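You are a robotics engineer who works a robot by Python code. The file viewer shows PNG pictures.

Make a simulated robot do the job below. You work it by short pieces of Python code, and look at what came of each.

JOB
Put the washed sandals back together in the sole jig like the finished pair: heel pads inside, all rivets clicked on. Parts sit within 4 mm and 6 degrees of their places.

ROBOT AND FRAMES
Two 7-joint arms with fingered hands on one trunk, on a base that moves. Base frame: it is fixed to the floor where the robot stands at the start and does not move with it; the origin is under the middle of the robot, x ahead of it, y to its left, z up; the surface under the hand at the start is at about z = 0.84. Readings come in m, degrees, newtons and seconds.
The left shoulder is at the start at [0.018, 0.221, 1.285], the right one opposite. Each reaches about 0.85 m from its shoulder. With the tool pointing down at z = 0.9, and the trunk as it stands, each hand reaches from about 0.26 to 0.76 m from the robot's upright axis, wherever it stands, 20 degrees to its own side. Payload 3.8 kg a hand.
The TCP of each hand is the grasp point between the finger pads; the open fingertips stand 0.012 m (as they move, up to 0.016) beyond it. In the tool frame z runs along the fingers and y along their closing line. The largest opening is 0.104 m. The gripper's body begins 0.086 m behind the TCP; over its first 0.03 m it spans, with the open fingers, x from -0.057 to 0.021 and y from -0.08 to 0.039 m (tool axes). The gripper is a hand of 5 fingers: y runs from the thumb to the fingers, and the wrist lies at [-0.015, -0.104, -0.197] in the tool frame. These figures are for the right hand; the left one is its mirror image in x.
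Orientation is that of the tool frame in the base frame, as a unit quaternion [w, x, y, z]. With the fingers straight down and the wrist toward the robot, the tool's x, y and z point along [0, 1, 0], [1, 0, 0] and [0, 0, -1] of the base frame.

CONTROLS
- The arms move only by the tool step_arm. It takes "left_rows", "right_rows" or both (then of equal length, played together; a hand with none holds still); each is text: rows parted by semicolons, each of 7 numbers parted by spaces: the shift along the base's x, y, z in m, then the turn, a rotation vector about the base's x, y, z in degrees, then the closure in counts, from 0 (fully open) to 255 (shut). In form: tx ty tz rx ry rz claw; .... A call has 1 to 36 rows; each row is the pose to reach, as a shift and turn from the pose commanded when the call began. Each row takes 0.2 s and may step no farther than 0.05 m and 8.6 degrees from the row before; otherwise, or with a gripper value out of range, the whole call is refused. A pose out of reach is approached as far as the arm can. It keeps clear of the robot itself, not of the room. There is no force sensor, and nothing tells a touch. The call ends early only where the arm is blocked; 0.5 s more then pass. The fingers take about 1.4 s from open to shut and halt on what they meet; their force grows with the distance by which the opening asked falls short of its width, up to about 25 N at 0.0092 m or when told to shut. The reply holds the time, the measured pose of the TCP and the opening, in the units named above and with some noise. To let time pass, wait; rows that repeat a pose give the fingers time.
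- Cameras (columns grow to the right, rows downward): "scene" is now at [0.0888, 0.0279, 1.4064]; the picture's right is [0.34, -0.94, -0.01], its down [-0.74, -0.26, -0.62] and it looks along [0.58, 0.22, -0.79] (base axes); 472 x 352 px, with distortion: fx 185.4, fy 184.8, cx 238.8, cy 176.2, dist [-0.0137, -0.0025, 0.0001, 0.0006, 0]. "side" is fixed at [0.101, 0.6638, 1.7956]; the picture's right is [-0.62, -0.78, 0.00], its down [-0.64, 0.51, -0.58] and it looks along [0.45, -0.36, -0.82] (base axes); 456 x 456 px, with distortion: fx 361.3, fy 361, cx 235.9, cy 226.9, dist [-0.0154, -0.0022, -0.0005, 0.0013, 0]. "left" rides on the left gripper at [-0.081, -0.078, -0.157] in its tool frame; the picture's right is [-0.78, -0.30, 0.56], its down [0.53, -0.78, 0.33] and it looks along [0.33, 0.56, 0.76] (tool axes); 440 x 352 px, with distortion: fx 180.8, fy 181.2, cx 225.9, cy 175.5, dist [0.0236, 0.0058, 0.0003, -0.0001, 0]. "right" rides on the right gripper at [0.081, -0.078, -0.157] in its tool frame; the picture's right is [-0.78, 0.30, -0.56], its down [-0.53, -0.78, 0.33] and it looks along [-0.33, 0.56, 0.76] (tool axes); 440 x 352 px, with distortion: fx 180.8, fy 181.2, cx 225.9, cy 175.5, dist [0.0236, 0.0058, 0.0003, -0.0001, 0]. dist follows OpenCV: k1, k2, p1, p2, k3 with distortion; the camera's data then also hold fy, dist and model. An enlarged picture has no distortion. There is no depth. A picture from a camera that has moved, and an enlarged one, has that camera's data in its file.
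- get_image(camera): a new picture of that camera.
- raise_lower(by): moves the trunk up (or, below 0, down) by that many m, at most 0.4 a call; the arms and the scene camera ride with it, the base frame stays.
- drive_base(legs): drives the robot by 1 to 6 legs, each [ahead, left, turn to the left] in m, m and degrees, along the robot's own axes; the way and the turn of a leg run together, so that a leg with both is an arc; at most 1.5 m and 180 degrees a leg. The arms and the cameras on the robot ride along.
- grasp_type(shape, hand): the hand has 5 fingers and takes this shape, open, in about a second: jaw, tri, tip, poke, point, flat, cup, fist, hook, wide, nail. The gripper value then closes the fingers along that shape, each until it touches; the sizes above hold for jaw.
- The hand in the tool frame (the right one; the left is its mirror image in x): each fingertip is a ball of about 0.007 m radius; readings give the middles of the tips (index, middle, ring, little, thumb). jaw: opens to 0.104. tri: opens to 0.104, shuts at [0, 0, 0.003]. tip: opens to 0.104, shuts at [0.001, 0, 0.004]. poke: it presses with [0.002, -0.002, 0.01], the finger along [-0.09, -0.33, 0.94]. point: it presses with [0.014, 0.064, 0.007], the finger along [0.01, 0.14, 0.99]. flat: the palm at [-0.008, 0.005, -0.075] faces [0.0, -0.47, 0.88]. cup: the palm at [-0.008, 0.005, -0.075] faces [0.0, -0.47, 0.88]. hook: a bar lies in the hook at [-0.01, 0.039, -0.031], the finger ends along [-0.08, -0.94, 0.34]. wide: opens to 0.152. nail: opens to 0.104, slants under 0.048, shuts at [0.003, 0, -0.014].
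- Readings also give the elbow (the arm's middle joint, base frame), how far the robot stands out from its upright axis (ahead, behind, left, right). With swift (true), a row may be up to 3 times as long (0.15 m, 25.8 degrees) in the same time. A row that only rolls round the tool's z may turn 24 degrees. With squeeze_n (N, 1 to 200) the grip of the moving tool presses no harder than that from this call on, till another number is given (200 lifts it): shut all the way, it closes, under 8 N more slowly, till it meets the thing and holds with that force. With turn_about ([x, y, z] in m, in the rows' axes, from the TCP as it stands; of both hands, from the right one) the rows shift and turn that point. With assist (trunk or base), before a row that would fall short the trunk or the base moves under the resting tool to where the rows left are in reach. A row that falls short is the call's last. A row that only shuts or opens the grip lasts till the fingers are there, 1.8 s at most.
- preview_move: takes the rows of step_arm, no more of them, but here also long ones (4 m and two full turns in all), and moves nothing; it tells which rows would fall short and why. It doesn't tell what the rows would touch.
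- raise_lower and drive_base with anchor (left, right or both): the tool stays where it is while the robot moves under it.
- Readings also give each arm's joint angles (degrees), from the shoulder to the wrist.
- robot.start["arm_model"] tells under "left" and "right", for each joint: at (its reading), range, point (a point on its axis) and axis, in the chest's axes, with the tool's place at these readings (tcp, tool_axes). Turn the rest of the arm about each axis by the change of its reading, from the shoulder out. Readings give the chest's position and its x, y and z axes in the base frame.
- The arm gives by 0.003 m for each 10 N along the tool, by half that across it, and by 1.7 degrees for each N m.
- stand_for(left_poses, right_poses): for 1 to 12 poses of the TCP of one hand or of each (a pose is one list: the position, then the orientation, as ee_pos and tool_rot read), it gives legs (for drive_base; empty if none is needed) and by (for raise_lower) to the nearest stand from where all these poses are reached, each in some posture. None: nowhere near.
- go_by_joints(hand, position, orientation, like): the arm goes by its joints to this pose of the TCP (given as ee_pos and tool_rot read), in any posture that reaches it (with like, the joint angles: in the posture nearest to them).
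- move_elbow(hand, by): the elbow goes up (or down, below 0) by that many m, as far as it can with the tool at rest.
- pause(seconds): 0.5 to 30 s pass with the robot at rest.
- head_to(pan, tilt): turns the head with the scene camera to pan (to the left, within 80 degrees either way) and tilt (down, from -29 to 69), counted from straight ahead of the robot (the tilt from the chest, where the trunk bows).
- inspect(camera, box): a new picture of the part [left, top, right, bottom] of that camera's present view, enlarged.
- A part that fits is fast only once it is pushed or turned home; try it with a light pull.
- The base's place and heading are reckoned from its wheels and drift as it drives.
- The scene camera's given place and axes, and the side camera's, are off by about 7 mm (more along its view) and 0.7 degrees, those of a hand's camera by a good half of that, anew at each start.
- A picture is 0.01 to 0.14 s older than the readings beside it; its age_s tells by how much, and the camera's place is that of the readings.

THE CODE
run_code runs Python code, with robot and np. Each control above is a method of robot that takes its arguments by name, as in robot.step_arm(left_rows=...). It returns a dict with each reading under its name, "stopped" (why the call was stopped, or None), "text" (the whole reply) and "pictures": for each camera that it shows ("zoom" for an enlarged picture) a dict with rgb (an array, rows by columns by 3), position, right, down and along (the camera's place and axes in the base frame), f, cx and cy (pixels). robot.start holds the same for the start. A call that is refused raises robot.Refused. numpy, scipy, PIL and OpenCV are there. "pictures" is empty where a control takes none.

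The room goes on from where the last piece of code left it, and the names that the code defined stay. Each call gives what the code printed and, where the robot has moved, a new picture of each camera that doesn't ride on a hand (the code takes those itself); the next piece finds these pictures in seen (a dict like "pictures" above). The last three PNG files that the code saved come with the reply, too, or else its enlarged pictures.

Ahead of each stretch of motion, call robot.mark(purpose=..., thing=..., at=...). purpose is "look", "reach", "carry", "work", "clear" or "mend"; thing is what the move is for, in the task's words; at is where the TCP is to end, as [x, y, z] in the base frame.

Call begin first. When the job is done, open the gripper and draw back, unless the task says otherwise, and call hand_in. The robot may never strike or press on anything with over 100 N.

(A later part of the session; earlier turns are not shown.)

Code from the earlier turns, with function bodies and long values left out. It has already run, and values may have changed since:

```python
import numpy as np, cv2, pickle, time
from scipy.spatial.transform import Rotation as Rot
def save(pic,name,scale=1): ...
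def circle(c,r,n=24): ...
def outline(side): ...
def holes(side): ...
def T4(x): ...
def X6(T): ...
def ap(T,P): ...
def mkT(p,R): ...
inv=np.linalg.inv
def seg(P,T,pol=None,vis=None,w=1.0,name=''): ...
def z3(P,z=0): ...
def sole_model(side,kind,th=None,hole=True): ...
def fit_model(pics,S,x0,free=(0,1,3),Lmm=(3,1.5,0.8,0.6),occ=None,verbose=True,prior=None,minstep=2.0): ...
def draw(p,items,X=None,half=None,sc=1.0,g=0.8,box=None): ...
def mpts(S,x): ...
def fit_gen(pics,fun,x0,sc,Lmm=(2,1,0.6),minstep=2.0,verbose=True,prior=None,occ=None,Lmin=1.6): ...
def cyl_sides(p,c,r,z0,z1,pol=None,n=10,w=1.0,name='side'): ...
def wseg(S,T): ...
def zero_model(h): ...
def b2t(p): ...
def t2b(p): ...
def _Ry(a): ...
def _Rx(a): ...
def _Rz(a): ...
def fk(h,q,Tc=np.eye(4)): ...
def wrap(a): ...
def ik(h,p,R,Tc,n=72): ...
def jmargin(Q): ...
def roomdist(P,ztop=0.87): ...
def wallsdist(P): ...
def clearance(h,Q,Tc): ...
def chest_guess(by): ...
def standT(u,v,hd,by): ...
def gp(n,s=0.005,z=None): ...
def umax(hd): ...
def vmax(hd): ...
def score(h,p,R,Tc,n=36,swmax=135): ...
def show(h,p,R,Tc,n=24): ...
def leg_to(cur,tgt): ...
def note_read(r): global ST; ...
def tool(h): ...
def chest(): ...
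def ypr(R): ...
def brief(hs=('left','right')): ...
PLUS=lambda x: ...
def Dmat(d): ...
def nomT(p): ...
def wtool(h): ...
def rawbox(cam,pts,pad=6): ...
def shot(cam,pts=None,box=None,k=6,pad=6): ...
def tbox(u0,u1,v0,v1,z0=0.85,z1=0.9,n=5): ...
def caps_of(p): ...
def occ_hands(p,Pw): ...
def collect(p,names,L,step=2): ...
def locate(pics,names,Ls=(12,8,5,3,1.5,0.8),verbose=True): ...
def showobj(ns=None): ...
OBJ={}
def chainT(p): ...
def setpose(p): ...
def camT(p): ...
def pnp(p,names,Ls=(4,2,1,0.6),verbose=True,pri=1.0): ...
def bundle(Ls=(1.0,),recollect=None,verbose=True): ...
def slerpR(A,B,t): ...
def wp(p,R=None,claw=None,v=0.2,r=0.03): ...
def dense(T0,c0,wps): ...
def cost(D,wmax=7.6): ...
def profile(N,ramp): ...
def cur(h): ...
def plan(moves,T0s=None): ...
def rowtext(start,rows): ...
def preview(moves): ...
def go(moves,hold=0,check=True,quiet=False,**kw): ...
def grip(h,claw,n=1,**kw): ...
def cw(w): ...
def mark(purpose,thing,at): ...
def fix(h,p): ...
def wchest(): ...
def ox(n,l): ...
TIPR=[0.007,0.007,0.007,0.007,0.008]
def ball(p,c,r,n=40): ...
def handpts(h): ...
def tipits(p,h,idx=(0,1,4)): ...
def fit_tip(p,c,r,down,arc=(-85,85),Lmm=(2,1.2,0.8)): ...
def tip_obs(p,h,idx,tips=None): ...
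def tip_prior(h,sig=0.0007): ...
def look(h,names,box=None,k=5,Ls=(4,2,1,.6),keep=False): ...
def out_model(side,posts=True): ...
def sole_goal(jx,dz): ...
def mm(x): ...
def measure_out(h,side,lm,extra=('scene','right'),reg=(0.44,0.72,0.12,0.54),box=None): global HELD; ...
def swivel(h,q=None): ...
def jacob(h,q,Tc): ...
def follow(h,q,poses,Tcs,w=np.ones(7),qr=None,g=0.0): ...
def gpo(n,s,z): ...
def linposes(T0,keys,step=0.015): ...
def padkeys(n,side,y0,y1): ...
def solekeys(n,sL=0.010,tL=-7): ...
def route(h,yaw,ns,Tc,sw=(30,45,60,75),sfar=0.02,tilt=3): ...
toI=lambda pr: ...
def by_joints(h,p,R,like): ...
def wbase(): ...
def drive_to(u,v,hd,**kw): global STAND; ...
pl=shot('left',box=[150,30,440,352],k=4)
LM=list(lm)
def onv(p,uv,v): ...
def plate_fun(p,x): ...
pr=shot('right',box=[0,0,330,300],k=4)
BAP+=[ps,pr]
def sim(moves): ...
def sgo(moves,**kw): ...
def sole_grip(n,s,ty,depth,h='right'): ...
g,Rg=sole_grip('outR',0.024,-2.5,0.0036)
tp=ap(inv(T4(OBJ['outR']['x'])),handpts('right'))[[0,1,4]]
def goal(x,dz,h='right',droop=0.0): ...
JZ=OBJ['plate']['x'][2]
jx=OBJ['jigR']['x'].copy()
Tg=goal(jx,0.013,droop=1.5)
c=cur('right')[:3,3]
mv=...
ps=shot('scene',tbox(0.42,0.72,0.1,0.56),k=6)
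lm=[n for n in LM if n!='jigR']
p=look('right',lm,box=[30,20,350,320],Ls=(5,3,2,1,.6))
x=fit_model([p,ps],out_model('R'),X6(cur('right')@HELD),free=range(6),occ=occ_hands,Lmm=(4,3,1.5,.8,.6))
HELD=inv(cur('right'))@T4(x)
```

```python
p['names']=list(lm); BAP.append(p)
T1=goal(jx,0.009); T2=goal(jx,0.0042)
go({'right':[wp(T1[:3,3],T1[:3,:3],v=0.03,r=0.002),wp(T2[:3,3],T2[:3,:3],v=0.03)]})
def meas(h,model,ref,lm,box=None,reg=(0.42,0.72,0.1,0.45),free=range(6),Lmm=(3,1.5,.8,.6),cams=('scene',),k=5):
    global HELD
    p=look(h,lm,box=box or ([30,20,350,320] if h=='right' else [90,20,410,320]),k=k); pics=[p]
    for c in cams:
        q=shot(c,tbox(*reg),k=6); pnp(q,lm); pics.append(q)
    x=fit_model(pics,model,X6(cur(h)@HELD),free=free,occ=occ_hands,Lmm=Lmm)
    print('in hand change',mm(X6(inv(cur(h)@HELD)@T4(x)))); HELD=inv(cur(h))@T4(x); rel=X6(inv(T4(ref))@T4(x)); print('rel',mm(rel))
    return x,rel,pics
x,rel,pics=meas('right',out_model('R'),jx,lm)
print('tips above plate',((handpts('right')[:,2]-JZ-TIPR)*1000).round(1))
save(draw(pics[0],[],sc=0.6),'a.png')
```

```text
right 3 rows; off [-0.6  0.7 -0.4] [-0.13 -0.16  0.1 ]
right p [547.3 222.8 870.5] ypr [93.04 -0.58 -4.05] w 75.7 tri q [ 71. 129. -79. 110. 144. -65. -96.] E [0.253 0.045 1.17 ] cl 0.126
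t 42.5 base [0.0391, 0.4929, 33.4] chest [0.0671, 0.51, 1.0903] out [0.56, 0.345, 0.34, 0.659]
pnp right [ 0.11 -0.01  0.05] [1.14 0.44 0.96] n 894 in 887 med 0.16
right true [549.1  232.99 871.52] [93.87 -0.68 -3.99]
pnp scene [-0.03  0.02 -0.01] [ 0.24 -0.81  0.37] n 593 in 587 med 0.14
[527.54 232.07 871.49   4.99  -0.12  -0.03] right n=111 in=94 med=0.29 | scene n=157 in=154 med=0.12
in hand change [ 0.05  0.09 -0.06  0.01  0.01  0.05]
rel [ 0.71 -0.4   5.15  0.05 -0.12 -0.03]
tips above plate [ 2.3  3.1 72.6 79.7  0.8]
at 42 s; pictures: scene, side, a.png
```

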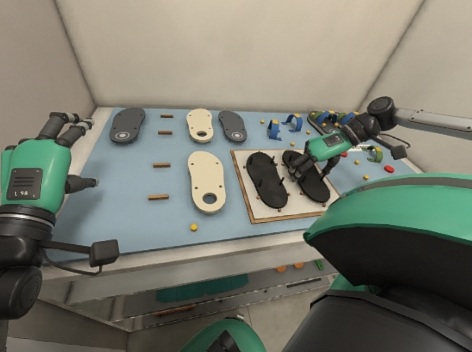

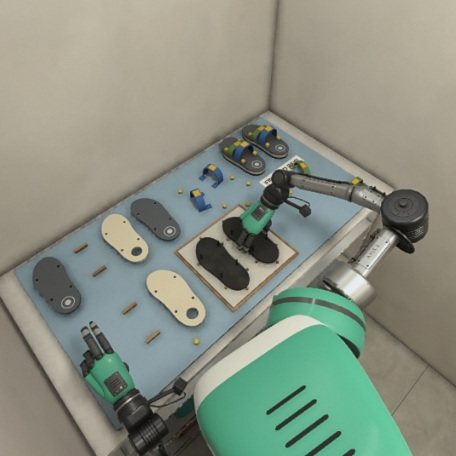

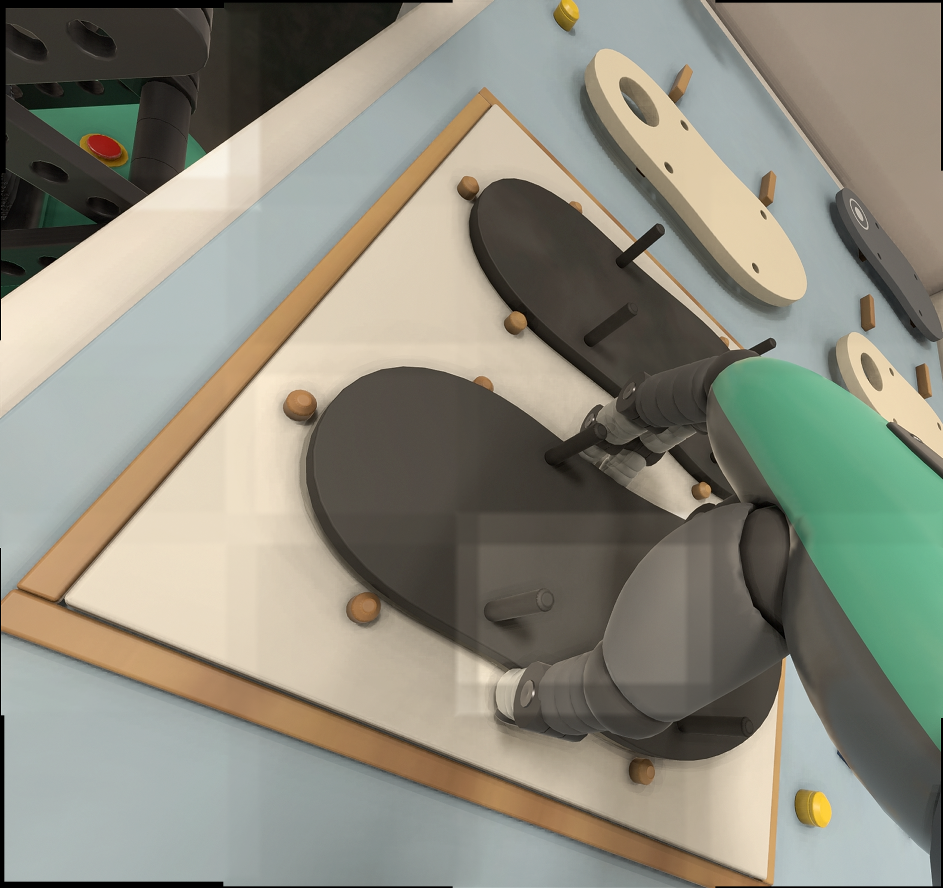

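```python
mark('clear','right outsole',cur('right')[:3,3]+[0,0,0.05])
grip('right',cw(0.096))
p=look('right',lm,box=[30,20,350,320]); ps=shot('scene',tbox(0.42,0.72,0.1,0.56),k=6); pnp(ps,lm)
x=fit_model([p,ps],out_model('R'),jx,free=range(6),occ=occ_hands); print('rel',mm(X6(inv(T4(jx))@T4(x))))
OBJ['outR']['x']=fit_model([p,ps],out_model('R'),np.r_[x[:4],0,0],free=range(4),occ=occ_hands)
LM=lm+['outR']
g,Rg=sole_grip('midR',0.028,-1.5,0.0045); c=cur('right')[:3,3]
mv={'right':[wp([c[0],c[1],0.925],v=0.15,r=0.025),wp([g[0],g[1],0.925],Rg,r=0.025),wp(g+[0,0,0.018],Rg,v=0.12)]}
sim(mv); preview(mv)
```

```text
right w 95.0 [[9.6, 54.8, 4.4], [-8.4, 55.4, 3.9], [-24.7, -7.2, -58.2], [-35.6, -7.1, -62.5], [0.1, -55.8, 2.6]]
pnp right [ 0.11 -0.    0.05] [1.15 0.44 1.01] n 881 in 873 med 0.16
right true [549.28 232.95 871.29] [93.87 -0.66 -4.02]
pnp scene [-0.04 -0.01  0.02] [ 0.15 -1.01  0.67] n 855 in 849 med 0.17
[527.74 231.7  866.67   4.97   0.1    0.03] right n=122 in=103 med=0.25 | scene n=170 in=166 med=0.14
rel [ 0.88 -0.79  0.34  0.03  0.1   0.03]
[527.75 231.74 866.66   4.97   0.     0.  ] right n=123 in=98 med=0.27 | scene n=170 in=166 med=0.16
sim right 12 rows q [ 44.  94. -32. 125. 111. -54. -34.] sw 88 cl min 0.131 end 0.150 jm min 16 end 19 d 0.339
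12 rows: every row is in reach
at 44 s; pictures: scene, side, 899_zoom.png, 900_zoom.png, 901_zoom.png
```

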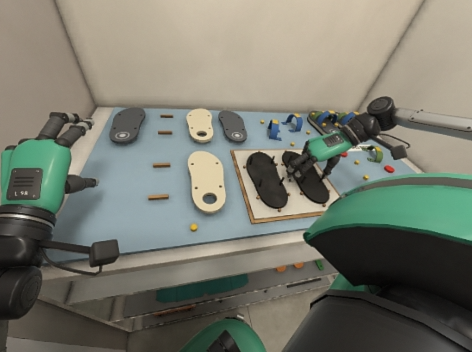

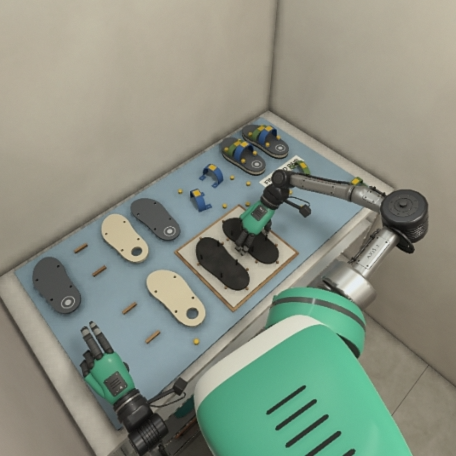

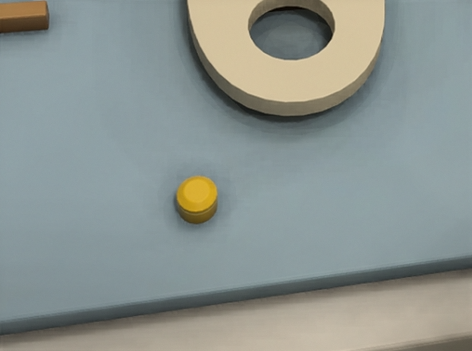

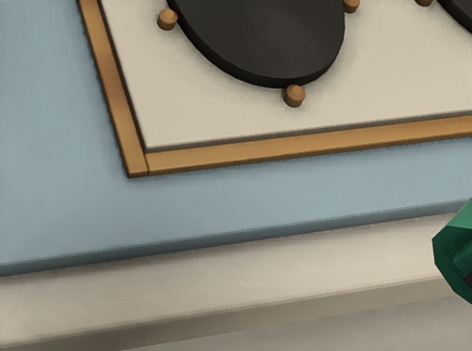

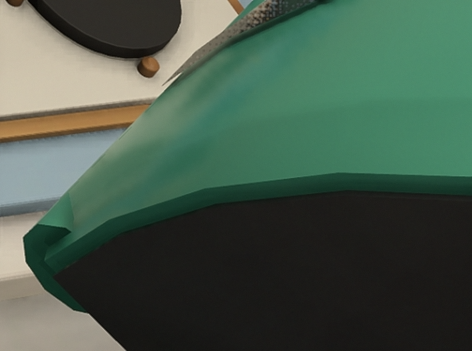

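```python
mark('reach','right midsole',g)
go(mv); print('swivel',swivel('right'))
p=look('right',LM,keep=True)
print('tips in sole frame',(ap(inv(T4(OBJ['midR']['x'])),handpts('right'))*1000).round(1)[[0,1,4]])
g,Rg=sole_grip('midR',0.028,-1.5,0.0045)
sgo({'right':[wp(g,Rg,v=0.08)]})
p=look('right',LM)
tp=ap(inv(T4(OBJ['midR']['x'])),handpts('right'))[[0,1,4]]; print('tips in sole frame',(tp*1000).round(1))
assert (abs(tp[:,2]+0.0042)<0.0022).all()
grip('right',255,squeeze_n=22)
LM.remove('midR')
MID={s:sole_model(s,'mid') for s in 'LR'}
HELD=inv(cur('right'))@T4(OBJ['midR']['x'])
x,rel,pics=meas('right',MID['R'],OBJ['midR']['x'],LM,reg=(0.42,0.72,0.1,0.56))
print('tips in sole frame',(ap(inv(T4(x)),handpts('right'))*1000).round(1)[[0,1,4]])
save(draw(pics[0],tipits(pics[0],'right')+[(mpts(MID['R'],x),(0,255,0))],sc=0.7),'a.png')
```

```text
right 12 rows; off [-1.9  1.1  3.3] [-0.   -0.15  0.11]
right p [535.6 510.6 890.2] ypr [94.22 -0.78 -1.71] w 95.0 tri q [ 54.  93. -41. 126. 110. -55. -33.] E [0.407 0.081 1.093] cl 0.148
t 46.8 base [0.0391, 0.4929, 33.4] chest [0.0675, 0.5101, 1.09] out [0.56, 0.345, 0.34, 0.581]
swivel 86.824323266811
pnp right [ 0.09 -0.05  0.1 ] [1.56 0.28 0.61] n 299 in 292 med 0.24
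right true [533.84 520.3  890.71] [95.   -0.86 -1.59]
tips in sole frame [[ 17.   54.5  16.1]
 [ 35.   55.1  17.1]
 [ 26.7 -57.1  15.1]]
sim right 3 rows q [ 52.  93. -43. 125. 109. -52. -35.] sw 88 cl min 0.132 end 0.132 jm min 18 end 19 d 0.339
right 3 rows; off [ 2.9 -1.7 -1.2] [-0.07  0.01  0.1 ]
right p [539.9 508.  868.7] ypr [94.24 -0.76 -1.6 ] w 95.0 tri q [ 52.  93. -43. 125. 109. -52. -35.] E [0.409 0.08  1.091] cl 0.131
t 47.8 base [0.0391, 0.4929, 33.4] chest [0.0673, 0.51, 1.0901] out [0.56, 0.345, 0.34, 0.581]
pnp right [0.08 0.04 0.06] [-0.12  1.06  0.76] n 267 in 255 med 0.24
right true [536.71 518.58 869.53] [95.02 -0.86 -1.57]
tips in sole frame [[ 19.7  52.5  -5.1]
 [ 37.7  53.1  -4.1]
 [ 29.4 -59.1  -6.1]]
right w 80.9 [[10.1, 47.0, 4.1], [-9.2, 49.2, 3.7], [-24.6, -7.3, -55.5], [-35.3, -7.5, -61.9], [0.1, -48.2, 3.4]]
pnp right [0.03 0.05 0.  ] [0.12 1.2  0.28] n 45 in 45 med 0.06
right true [537.06 518.79 868.69] [95.03 -0.81 -1.65]
pnp scene [-0.02 -0.01  0.01] [ 0.14 -1.05  0.47] n 384 in 375 med 0.13
[508.31 516.83 870.98   5.4    0.06   0.22] right n=221 in=203 med=0.23 | scene n=233 in=231 med=0.17
in hand change [ 0.44 -1.61  0.72  0.47  0.11  0.28]
rel [ 0.84 -1.63  0.23  0.47  0.06  0.22]
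tips in sole frame [[ 19.1  46.4  -6. ]
 [ 38.4  48.4  -4.9]
 [ 28.5 -48.9  -6.2]]
at 49 s; pictures: scene, side, a.png
```

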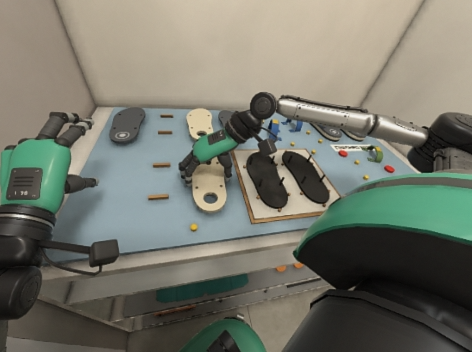

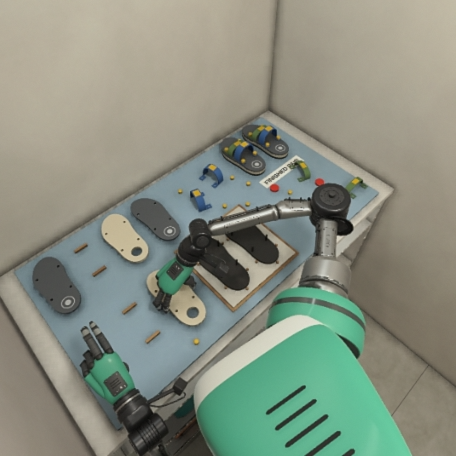

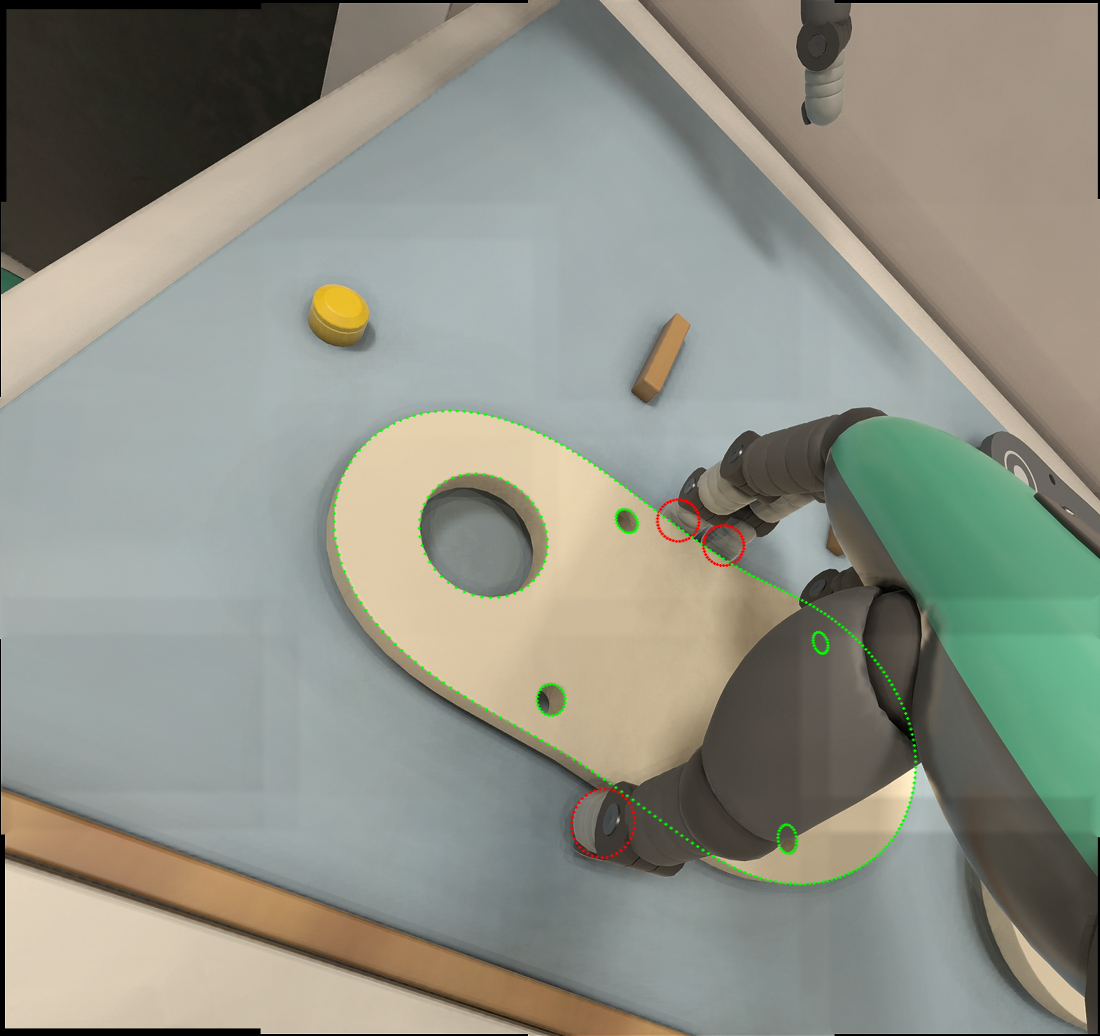

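```python
ps=pics[1]; sd2=shot('side',tbox(0.42,0.72,0.1,0.45),k=6); pnp(sd2,LM,pri=0.3)
def post_fit(pcs,c,zb,zt,verbose=False):
    fun=lambda p,x:[seg(*circle([x[0],x[1],zt-0.0009],0.0029,16),pol=[1,1,1],vis='back',w=.6)]+cyl_sides(p,x[:2],0.0029,zb+0.003,zt-0.003,pol=None,n=12)
    return fit_gen(pcs,fun,c[:2],[1e-3]*2,Lmm=(1.2,.7),minstep=1.0,occ=occ_hands,verbose=verbose)
for n in('outL','outR'):
    for h in holes(n[-1]):
        c=ox(n,[h[0],h[1],0]); y=post_fit([ps,sd2]+[q for q in BAP[-2:-1]],c,c[2],c[2]+0.029,True); print(n,((y-c[:2])*1000).round(2))
its=[(mpts(out_model(s)(ps,OBJ['out'+s]['x']),OBJ['out'+s]['x']),(0,255,0)) for s in 'LR']
save(draw(ps,its,X=OBJ['plate']['x'][:3],half=330,sc=2,g=0.5),'a.png')
```

```text
pnp side [-0.  0. -0.] [ 0.02 -0.02 -0.01] n 434 in 433 med 0.13
[513.55 386.61] scene 32/32 0.12 | right 30/32 0.08
outL [ 0.14 -0.09]
[518.38 327.96] scene 32/32 0.14 | side 30/32 0.14 | right 28/32 0.17
outL [0.1  0.07]
[599.14 396.69] scene 24/24 0.06 | right 2/2 0.08
outL [ 0.45 -0.07]
[604.18 330.27] scene 24/24 0.09
outL [-0.03  0.27]
[524.77 261.51] scene 28/28 0.12 | side 28/32 0.15 | right 6/11 0.60
outR [-0.42  0.38]
[529.72 202.99] scene 29/32 0.11 | side 1/1 0.03 | right 15/21 0.40
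outR [-0.58  0.65]
[610.52 273.47] scene 32/32 0.14 | right 1/1 0.05
outR [ 0.27 -0.06]
[616.1  206.84] scene 32/32 0.16
outR [0.04 0.04]
at 49 s; pictures: a.png
```

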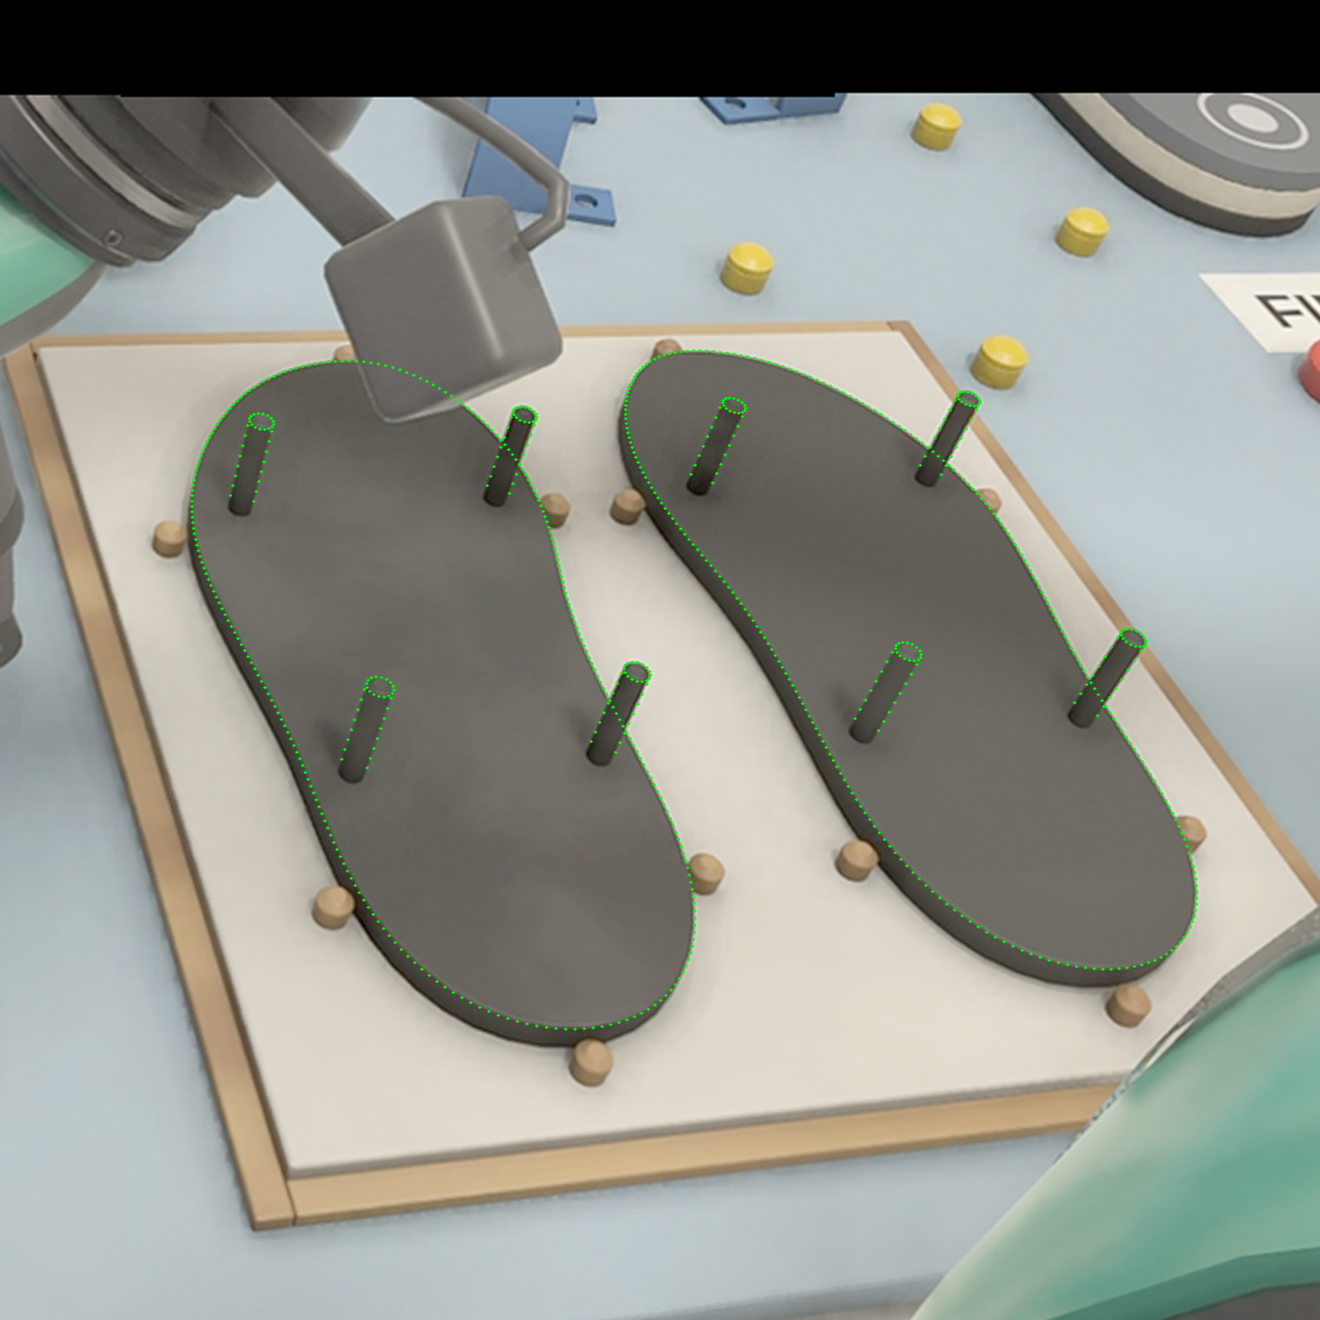

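```python
for s in 'LR': OBJ['out'+s]['x']=fit_model([ps,sd2],out_model(s),OBJ['out'+s]['x'],free=(0,1,3),occ=occ_hands,Lmm=(1,.6))
ref=OBJ['outR']['x']+[0,0,0.010,0,0,0]
Tg=goal(ref,0.034,droop=1.0); c=cur('right')[:3,3]
mark('carry','right midsole',goal(ref,0.001)[:3,3])
sgo({'right':[wp([c[0],c[1],0.928],v=0.12,r=0.02),wp([*Tg[:2,3],0.928],Tg[:3,:3],r=0.015),wp(Tg[:3,3],Tg[:3,:3],v=0.08)]})
lm=[n for n in LM if n!='outR']
x,rel,pics=meas('right',MID['R'],ref,lm,Lmm=(4,3,1.5,.8,.6))
def hole_off(x,ref,side,th):
    H=z3(holes(side),-th); a=ap(inv(T4(ref)),ap(T4(x),H)); print('holes off',((a-H)[:,:2]*1000).round(2).tolist(),'height',((a[:,2]+th)*1000).round(1)); return (a-H)
hole_off(x,ref,'R',0.01)
for q in pics: fit_model([q],MID['R'],x,free=(0,1,3),occ=occ_hands,Lmm=(1,.6))
save(draw(pics[0],[(mpts(MID['R'],x),(0,255,0)),(mpts(out_model('R')(pics[0],OBJ['outR']['x']),OBJ['outR']['x']),(255,0,0))],sc=0.8),'a.png')
save(draw(pics[1],[(mpts(MID['R'],x),(0,255,0))],X=x[:3],half=250,sc=2),'b.png')
```

```text
[515.87 357.35 866.64   4.72   0.     0.  ] scene n=180 in=171 med=0.14 | side n=90 in=88 med=0.11
[527.77 231.76 866.66   4.98   0.     0.  ] scene n=223 in=220 med=0.11 | side n=57 in=56 med=0.12
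sim right 13 rows q [ 71. 128. -72. 107. 145. -71. -92.] sw 99 cl min 0.134 end 0.162 jm min 18 end 19 d 0.416
right 13 rows; off [-1.1  2.4  1. ] [-0.02  0.26 -0.23]
right p [554.4 225.1 909.4] ypr [93.6  -0.71 -2.58] w 79.9 tri q [ 72. 128. -73. 108. 144. -72. -91.] E [0.254 0.046 1.17 ] cl 0.165
t 52.5 base [0.0391, 0.4929, 33.4] chest [0.0674, 0.51, 1.09] out [0.56, 0.345, 0.34, 0.664]
pnp right [0.03 0.02 0.02] [0.19 0.57 0.22] n 452 in 451 med 0.16
right true [555.51 235.28 909.65] [94.39 -0.74 -2.58]
pnp scene [-0.04  0.02 -0.01] [ 0.33 -0.78  0.41] n 395 in 389 med 0.14
[526.68 235.49 911.49   4.33   0.21  -0.51] right n=223 in=158 med=0.39 | scene n=299 in=296 med=0.17
in hand change [ 0.13  1.85  0.01 -0.42  0.21  0.2 ]
rel [-0.76  3.81 34.82 -0.65  0.21 -0.51]
holes off [[-0.34, 3.84], [-1.0, 3.85], [-0.29, 2.88], [-1.04, 2.88]] height [34.9 34.7 35.7 35.5]
[526.7  235.51 911.49   4.37   0.21  -0.51] right n=223 in=162 med=0.38
[526.66 235.43 911.49   4.29   0.21  -0.51] scene n=300 in=299 med=0.17
at 53 s; pictures: scene, side, a.png, b.png
```

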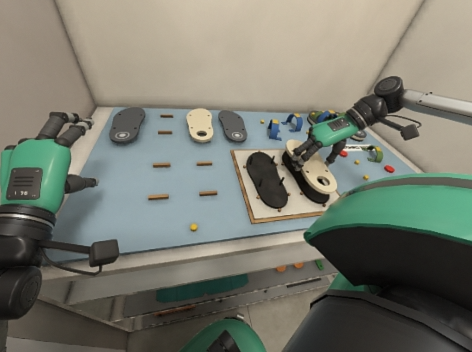

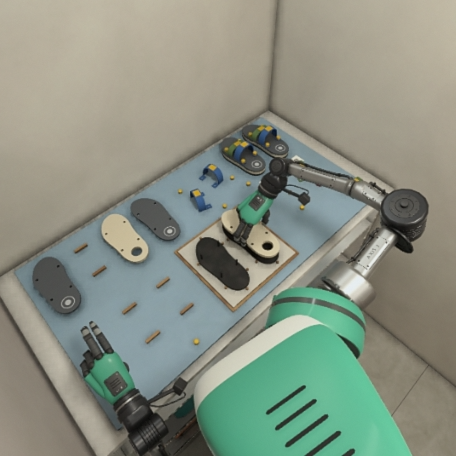

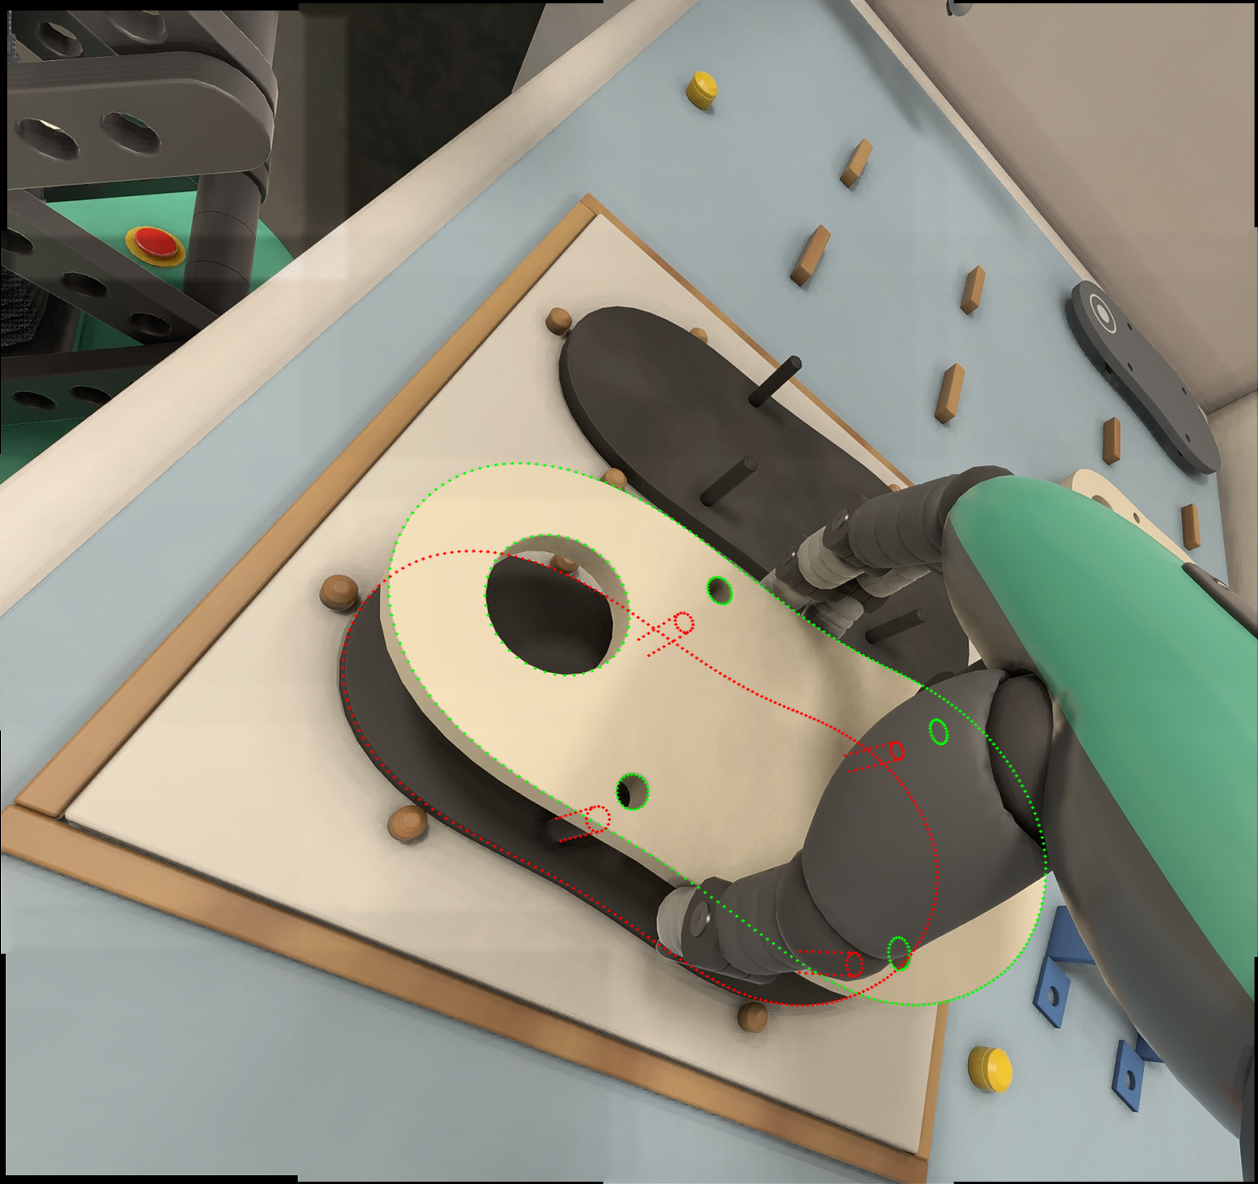

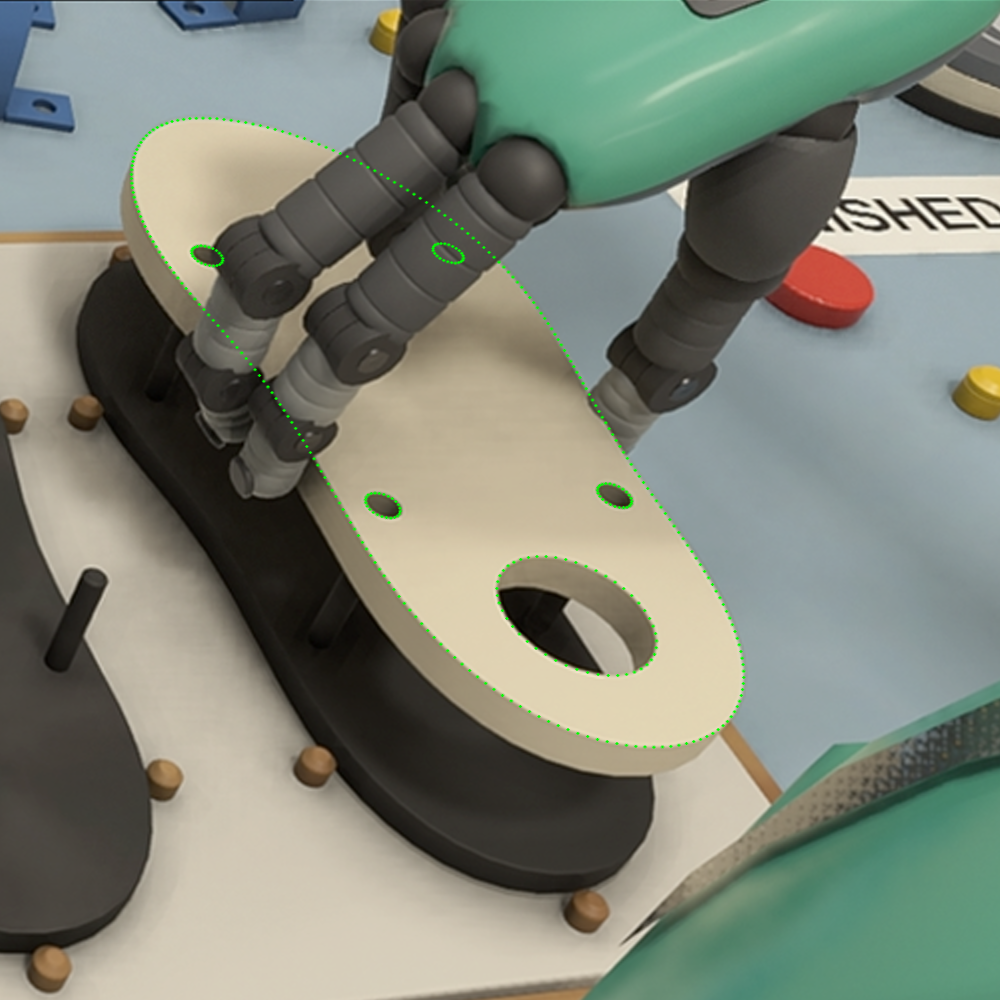

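```python
T1=goal(ref,0.0315)
go({'right':[wp(T1[:3,3],T1[:3,:3],v=0.03)]})
x,rel,pics=meas('right',MID['R'],ref,lm); o_=hole_off(x,ref,'R',0.01)
save(draw(pics[1],[],X=x[:3],half=250,sc=1),'b.png')
```

```text
right 2 rows; off [-1.1 -0.4 -0.3] [ 0.33 -0.35 -0.14]
right p [554.3 221.2 905.5] ypr [94.1  -0.8  -2.45] w 79.9 tri q [ 72. 128. -73. 107. 144. -72. -92.] E [0.253 0.044 1.167] cl 0.161
t 53.3 base [0.0392, 0.4929, 33.4] chest [0.0673, 0.5099, 1.09] out [0.56, 0.345, 0.34, 0.668]
pnp right [-0.03  0.08 -0.04] [0.78 0.51 0.51] n 454 in 452 med 0.16
right true [556.29 231.29 906.16] [94.88 -0.81 -2.53]
pnp scene [-0.04  0.02 -0.01] [ 0.42 -0.81  0.41] n 393 in 388 med 0.14
[527.45 231.21 908.11   4.81   0.21  -0.51] right n=217 in=142 med=0.46 | scene n=299 in=298 med=0.17
in hand change [-0.01 -0.04  0.09 -0.01 -0.06 -0.04]
rel [-0.36 -0.51 31.45 -0.17  0.21 -0.51]
holes off [[-0.18, -0.48], [-0.36, -0.48], [-0.17, -0.73], [-0.37, -0.73]] height [31.6 31.3 32.3 32.1]
at 53 s; pictures: scene, side, b.png
```

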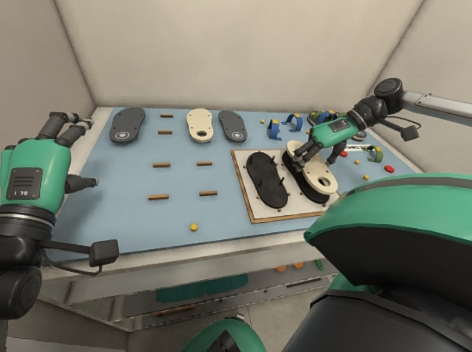

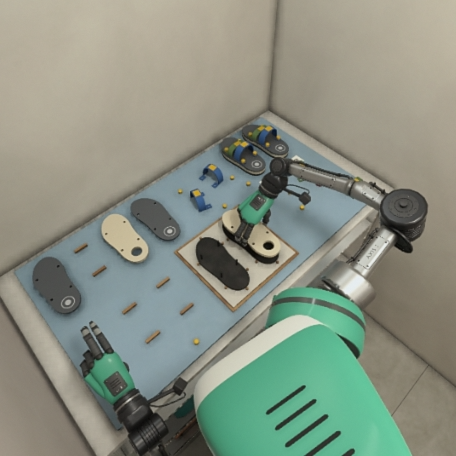

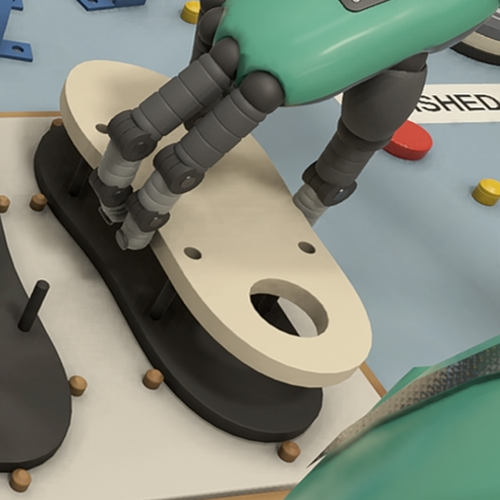

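```python
def shift_to(h,ref,x,dz,gain=1.0):
    """translate the held part so that its holes lie over the posts, its height dz"""
    c=cur(h); H=np.array([0.043,0,0]); d=ap(T4(ref),H)+[0,0,dz]-ap(T4(x),H); d[:2]*=gain; return c[:3,3]+d
pa=shift_to('right',ref,x,0.0305,0.8); pb=pa-[0,0,0.0065]
go({'right':[wp(pa,v=0.02,r=0.001),wp(pb,v=0.025)]})
x,rel,pics=meas('right',MID['R'],ref,lm); o_=hole_off(x,ref,'R',0.01)
save(draw(pics[0],[],X=x[:3],half=300,sc=1.2),'b.png')
```

```text
right 4 rows; off [-0.4 -0.1  0.3] [-0.08 -0.06 -0.03]
right p [554.1 221.7 898. ] ypr [94.07 -0.71 -2.5 ] w 79.9 tri q [ 72. 128. -74. 107. 144. -71. -93.] E [0.252 0.048 1.168] cl 0.153
t 54.4 base [0.0391, 0.4929, 33.4] chest [0.0674, 0.51, 1.09] out [0.56, 0.345, 0.34, 0.668]
pnp right [ 0.02  0.06 -0.01] [ 1.24 -0.01 -0.13] n 458 in 455 med 0.15
right true [556.38 231.32 897.96] [94.87 -0.76 -2.54]
pnp scene [-0.04  0.02 -0.01] [ 0.34 -0.78  0.49] n 393 in 387 med 0.14
[527.59 231.26 899.84   4.8    0.2   -0.48] right n=211 in=141 med=0.50 | scene n=300 in=298 med=0.18
in hand change [ 0.05  0.01 -0.06 -0.    0.03  0.04]
rel [-0.22 -0.48 23.18 -0.18  0.2  -0.48]
holes off [[-0.04, -0.45], [-0.23, -0.45], [-0.03, -0.72], [-0.24, -0.72]] height [23.3 23.1 24.  23.8]
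at 54 s; pictures: scene, side, b.png
```

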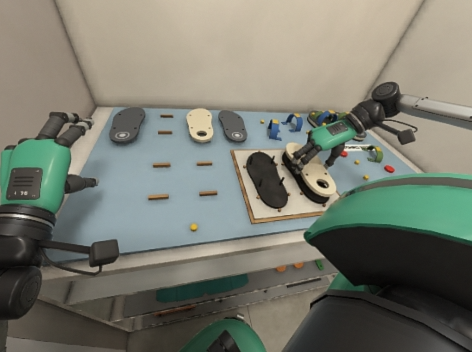

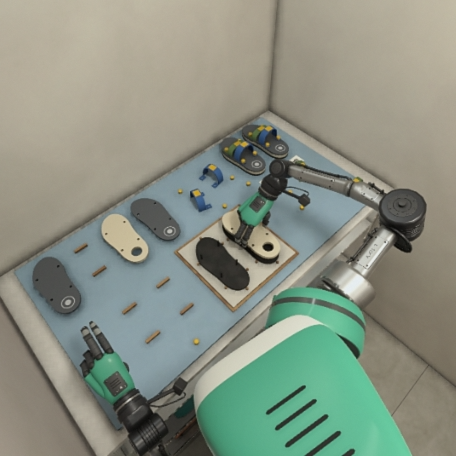

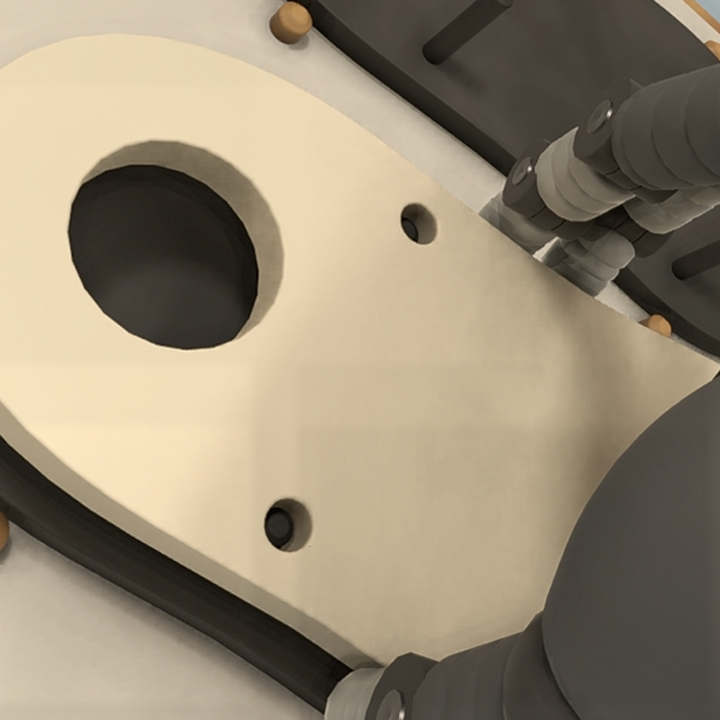

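```python
pa=shift_to('right',ref,x,0.0012,0.6)
go({'right':[wp(pa,v=0.04)]})
x,rel,pics=meas('right',MID['R'],ref,lm); o_=hole_off(x,ref,'R',0.01)
assert rel[2]<0.004
mark('clear','right midsole',cur('right')[:3,3]+[0,0,0.05])
grip('right',cw(0.096))
HELD=inv(cur('right'))@T4(ref); x,rel,pics=meas('right',MID['R'],ref,lm)
OBJ['midR']['x']=np.r_[x[:4],0,0]; LM=lm+['midR']
save(draw(pics[0],[],sc=0.6),'a.png')
g,Rg=sole_grip('midL',0.018,-4,0.0045); c=cur('right')[:3,3]
mv={'right':[wp([c[0],c[1],0.925],v=0.15,r=0.025),wp([g[0]-0.01,g[1]-0.01,0.925],Rg,r=0.025),wp(g+[0,0,0.018],Rg,v=0.12)]}
sim(mv); preview(mv)
```

```text
right 5 rows; off [ 1.5 -1.   1.7] [0.02 0.04 0.02]
right p [555.7 221.1 877.3] ypr [94.1  -0.74 -2.46] w 79.9 tri q [ 72. 126. -78. 107. 143. -69. -94.] E [0.259 0.046 1.163] cl 0.131
t 55.7 base [0.0392, 0.4929, 33.4] chest [0.0674, 0.51, 1.09] out [0.56, 0.345, 0.34, 0.669]
pnp right [0.02 0.07 0.  ] [ 0.39  0.52 -1.49] n 467 in 462 med 0.14
right true [557.12 231.28 876.01] [94.88 -0.8  -2.51]
pnp scene [-0.03  0.02 -0.01] [ 0.35 -0.78  0.39] n 394 in 386 med 0.15
[528.45 231.17 877.9    4.8    0.2   -0.45] right n=202 in=130 med=0.55 | scene n=282 in=272 med=0.24
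in hand change [ 0.1  -0.05 -0.01 -0.01 -0.03 -0.01]
rel [ 0.63 -0.64  1.24 -0.18  0.2  -0.45]
holes off [[0.8, -0.6], [0.61, -0.6], [0.81, -0.88], [0.6, -0.88]] height [1.3 1.1 2.  1.8]
right w 96.0 [[9.6, 55.4, 3.9], [-7.8, 55.2, 3.8], [-24.9, -6.5, -56.5], [-36.6, -8.1, -64.2], [0.2, -55.8, 2.7]]
pnp right [ 0.02  0.07 -0.  ] [ 0.38  0.43 -1.49] n 450 in 447 med 0.15
right true [557.29 231.24 875.71] [94.87 -0.77 -2.53]
pnp scene [-0.03  0.02 -0.01] [ 0.31 -0.79  0.38] n 398 in 390 med 0.16
[528.77 230.81 876.83   4.91  -0.06   0.03] right n=221 in=146 med=0.48 | scene n=295 in=284 med=0.26
in hand change [ 0.91 -0.93  0.18 -0.07 -0.05  0.03]
rel [ 0.92 -1.03  0.17 -0.07 -0.06  0.03]
sim right 15 rows q [ 83.  47. -46.  50.  94. -83. -66.] sw 53 cl min 0.068 end 0.068 jm min 20 end 32 d 0.587
15 rows: every row is in reach
at 57 s; pictures: scene, side, a.png
```

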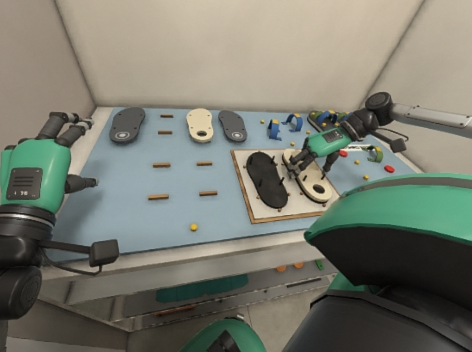

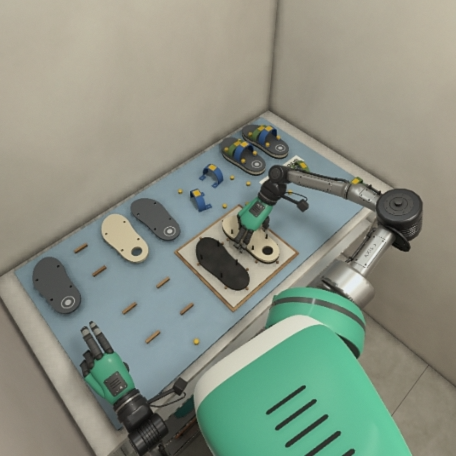

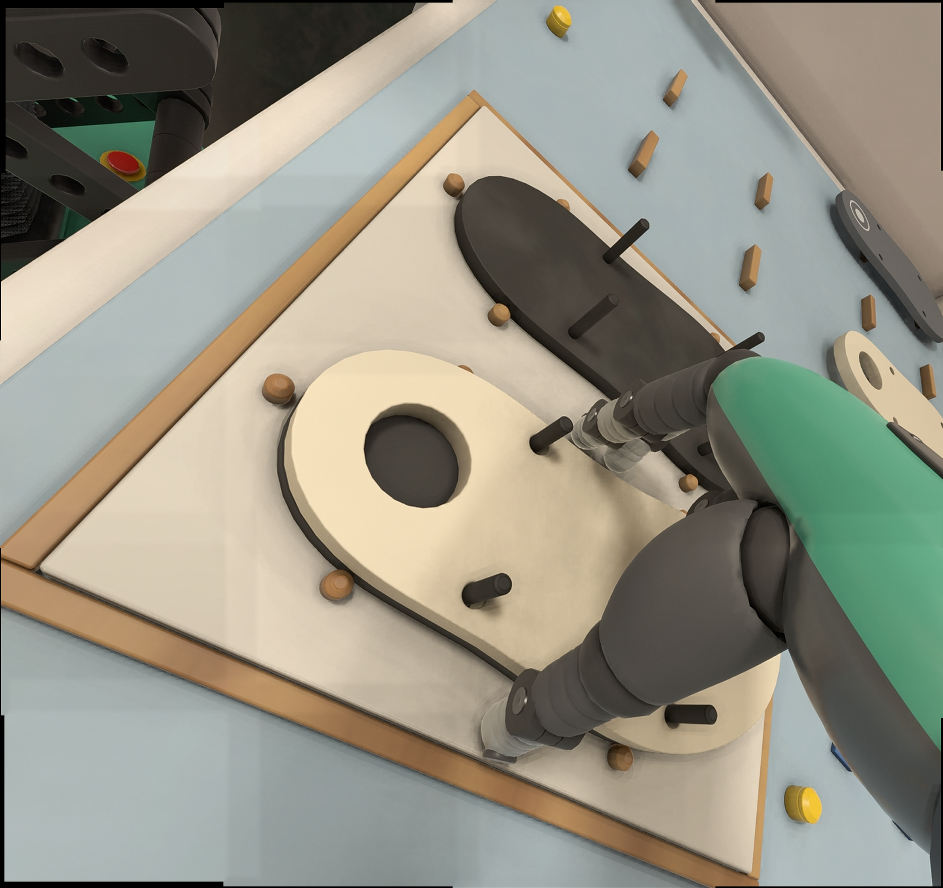

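```python
def pick_sole(n,s,ty,depth,mv,thing,model):
    global HELD
    g,Rg=sole_grip(n,s,ty,depth); mark('reach',thing,g)
    sgo(mv); print('swivel',swivel('right'))
    p=look('right',LM,keep=True)
    print('tips in sole frame',(ap(inv(T4(OBJ[n]['x'])),handpts('right'))*1000).round(1)[[0,1,4]])
    sgo({'right':[wp(g,Rg,v=0.06)]})
    p=look('right',LM)
    tp=ap(inv(T4(OBJ[n]['x'])),handpts('right'))[[0,1,4]]; print('tips in sole frame',(tp*1000).round(1))
    assert abs(tp[:,2].mean()+depth-0.0003)<0.0016, 'height'
    close_sole(n,model)
def close_sole(n,model):
    global HELD,x,pics
    grip('right',255,squeeze_n=22)
    LM.remove(n); HELD=inv(cur('right'))@T4(OBJ[n]['x']); t=b2t(OBJ[n]['x'][:3])
    x,rel,pics=meas('right',model,OBJ[n]['x'],LM,reg=(0.42,0.98,0.2,max(t[1]+0.08,0.6)))
    print('tips in sole frame',(ap(inv(T4(x)),handpts('right'))*1000).round(1)[[0,1,4]])
    save(draw(pics[0],tipits(pics[0],'right')+[(mpts(model,x),(0,255,0))],sc=0.6),'a.png')
pick_sole('midL',0.018,-4,0.0045,mv,'left midsole',MID['L'])
```

```text
sim right 15 rows q [ 83.  47. -46.  50.  94. -83. -66.] sw 53 cl min 0.068 end 0.068 jm min 20 end 32 d 0.587
right 15 rows; off [ 1.3  1.4 -1.2] [-0.05  0.36 -0.05]
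right p [795.7 530.5 888. ] ypr [94.07 -0.83 -3.59] w 96.0 tri q [ 83.  46. -46.  49.  93. -84. -66.] E [0.532 0.254 1.029] cl 0.069
t 60.7 base [0.0391, 0.4929, 33.4] chest [0.0669, 0.5101, 1.0906] out [0.713, 0.345, 0.34, 0.534]
swivel 52.087339194380384
pnp right [ 0.08  0.06 -0.02] [0.07 0.71 0.32] n 492 in 467 med 0.19
right true [792.38 544.32 888.52] [94.9  -0.92 -3.62]
tips in sole frame [[  9.2  58.1  14.2]
 [ 26.6  57.8  15.4]
 [ 18.6 -53.2  14.2]]
sim right 4 rows q [ 81.  47. -46.  50.  94. -82. -67.] sw 53 cl min 0.061 end 0.061 jm min 32 end 33 d 0.588
right 4 rows; off [-3.  -0.5 -0.8] [-0.1  -0.08  0.07]
right p [791.9 528.  869.1] ypr [94.14 -0.7  -4.04] w 96.0 tri q [ 81.  48. -48.  51.  95. -81. -67.] E [0.527 0.245 1.023] cl 0.062
t 61.8 base [0.0392, 0.4929, 33.4] chest [0.0677, 0.5098, 1.0898] out [0.709, 0.345, 0.34, 0.533]
pnp right [ 0.02  0.16 -0.04] [1.26 0.27 0.5 ] n 481 in 450 med 0.23
right true [790.17 541.33 869.91] [94.92 -0.79 -4.18]
tips in sole frame [[  6.8  55.3  -4.6]
 [ 24.1  55.   -3.2]
 [ 16.2 -56.   -4.2]]
right w 79.0 [[9.3, 44.6, 3.7], [-8.4, 46.9, 4.7], [-24.8, -7.0, -55.5], [-37.1, -8.0, -61.6], [0.6, -48.4, 2.9]]
pnp right [ 0.05  0.15 -0.02] [1.33 0.33 0.46] n 304 in 284 med 0.17
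right true [790.04 541.62 869.74] [94.94 -0.83 -4.12]
pnp scene [ 0.02  0.02 -0.01] [ 0.09 -0.82  0.03] n 852 in 845 med 0.17
[774.68 538.54 870.87   5.23  -0.     0.08] right n=208 in=175 med=0.28 | scene n=251 in=228 med=0.33
in hand change [ 0.46 -1.78  0.22  0.32 -0.03  0.06]
rel [ 0.47 -1.66  0.19  0.33 -0.    0.08]
tips in sole frame [[  6.8  46.4  -4.8]
 [ 24.5  48.6  -4.5]
 [ 15.  -46.7  -4.7]]
at 63 s; pictures: scene, side, a.png
```

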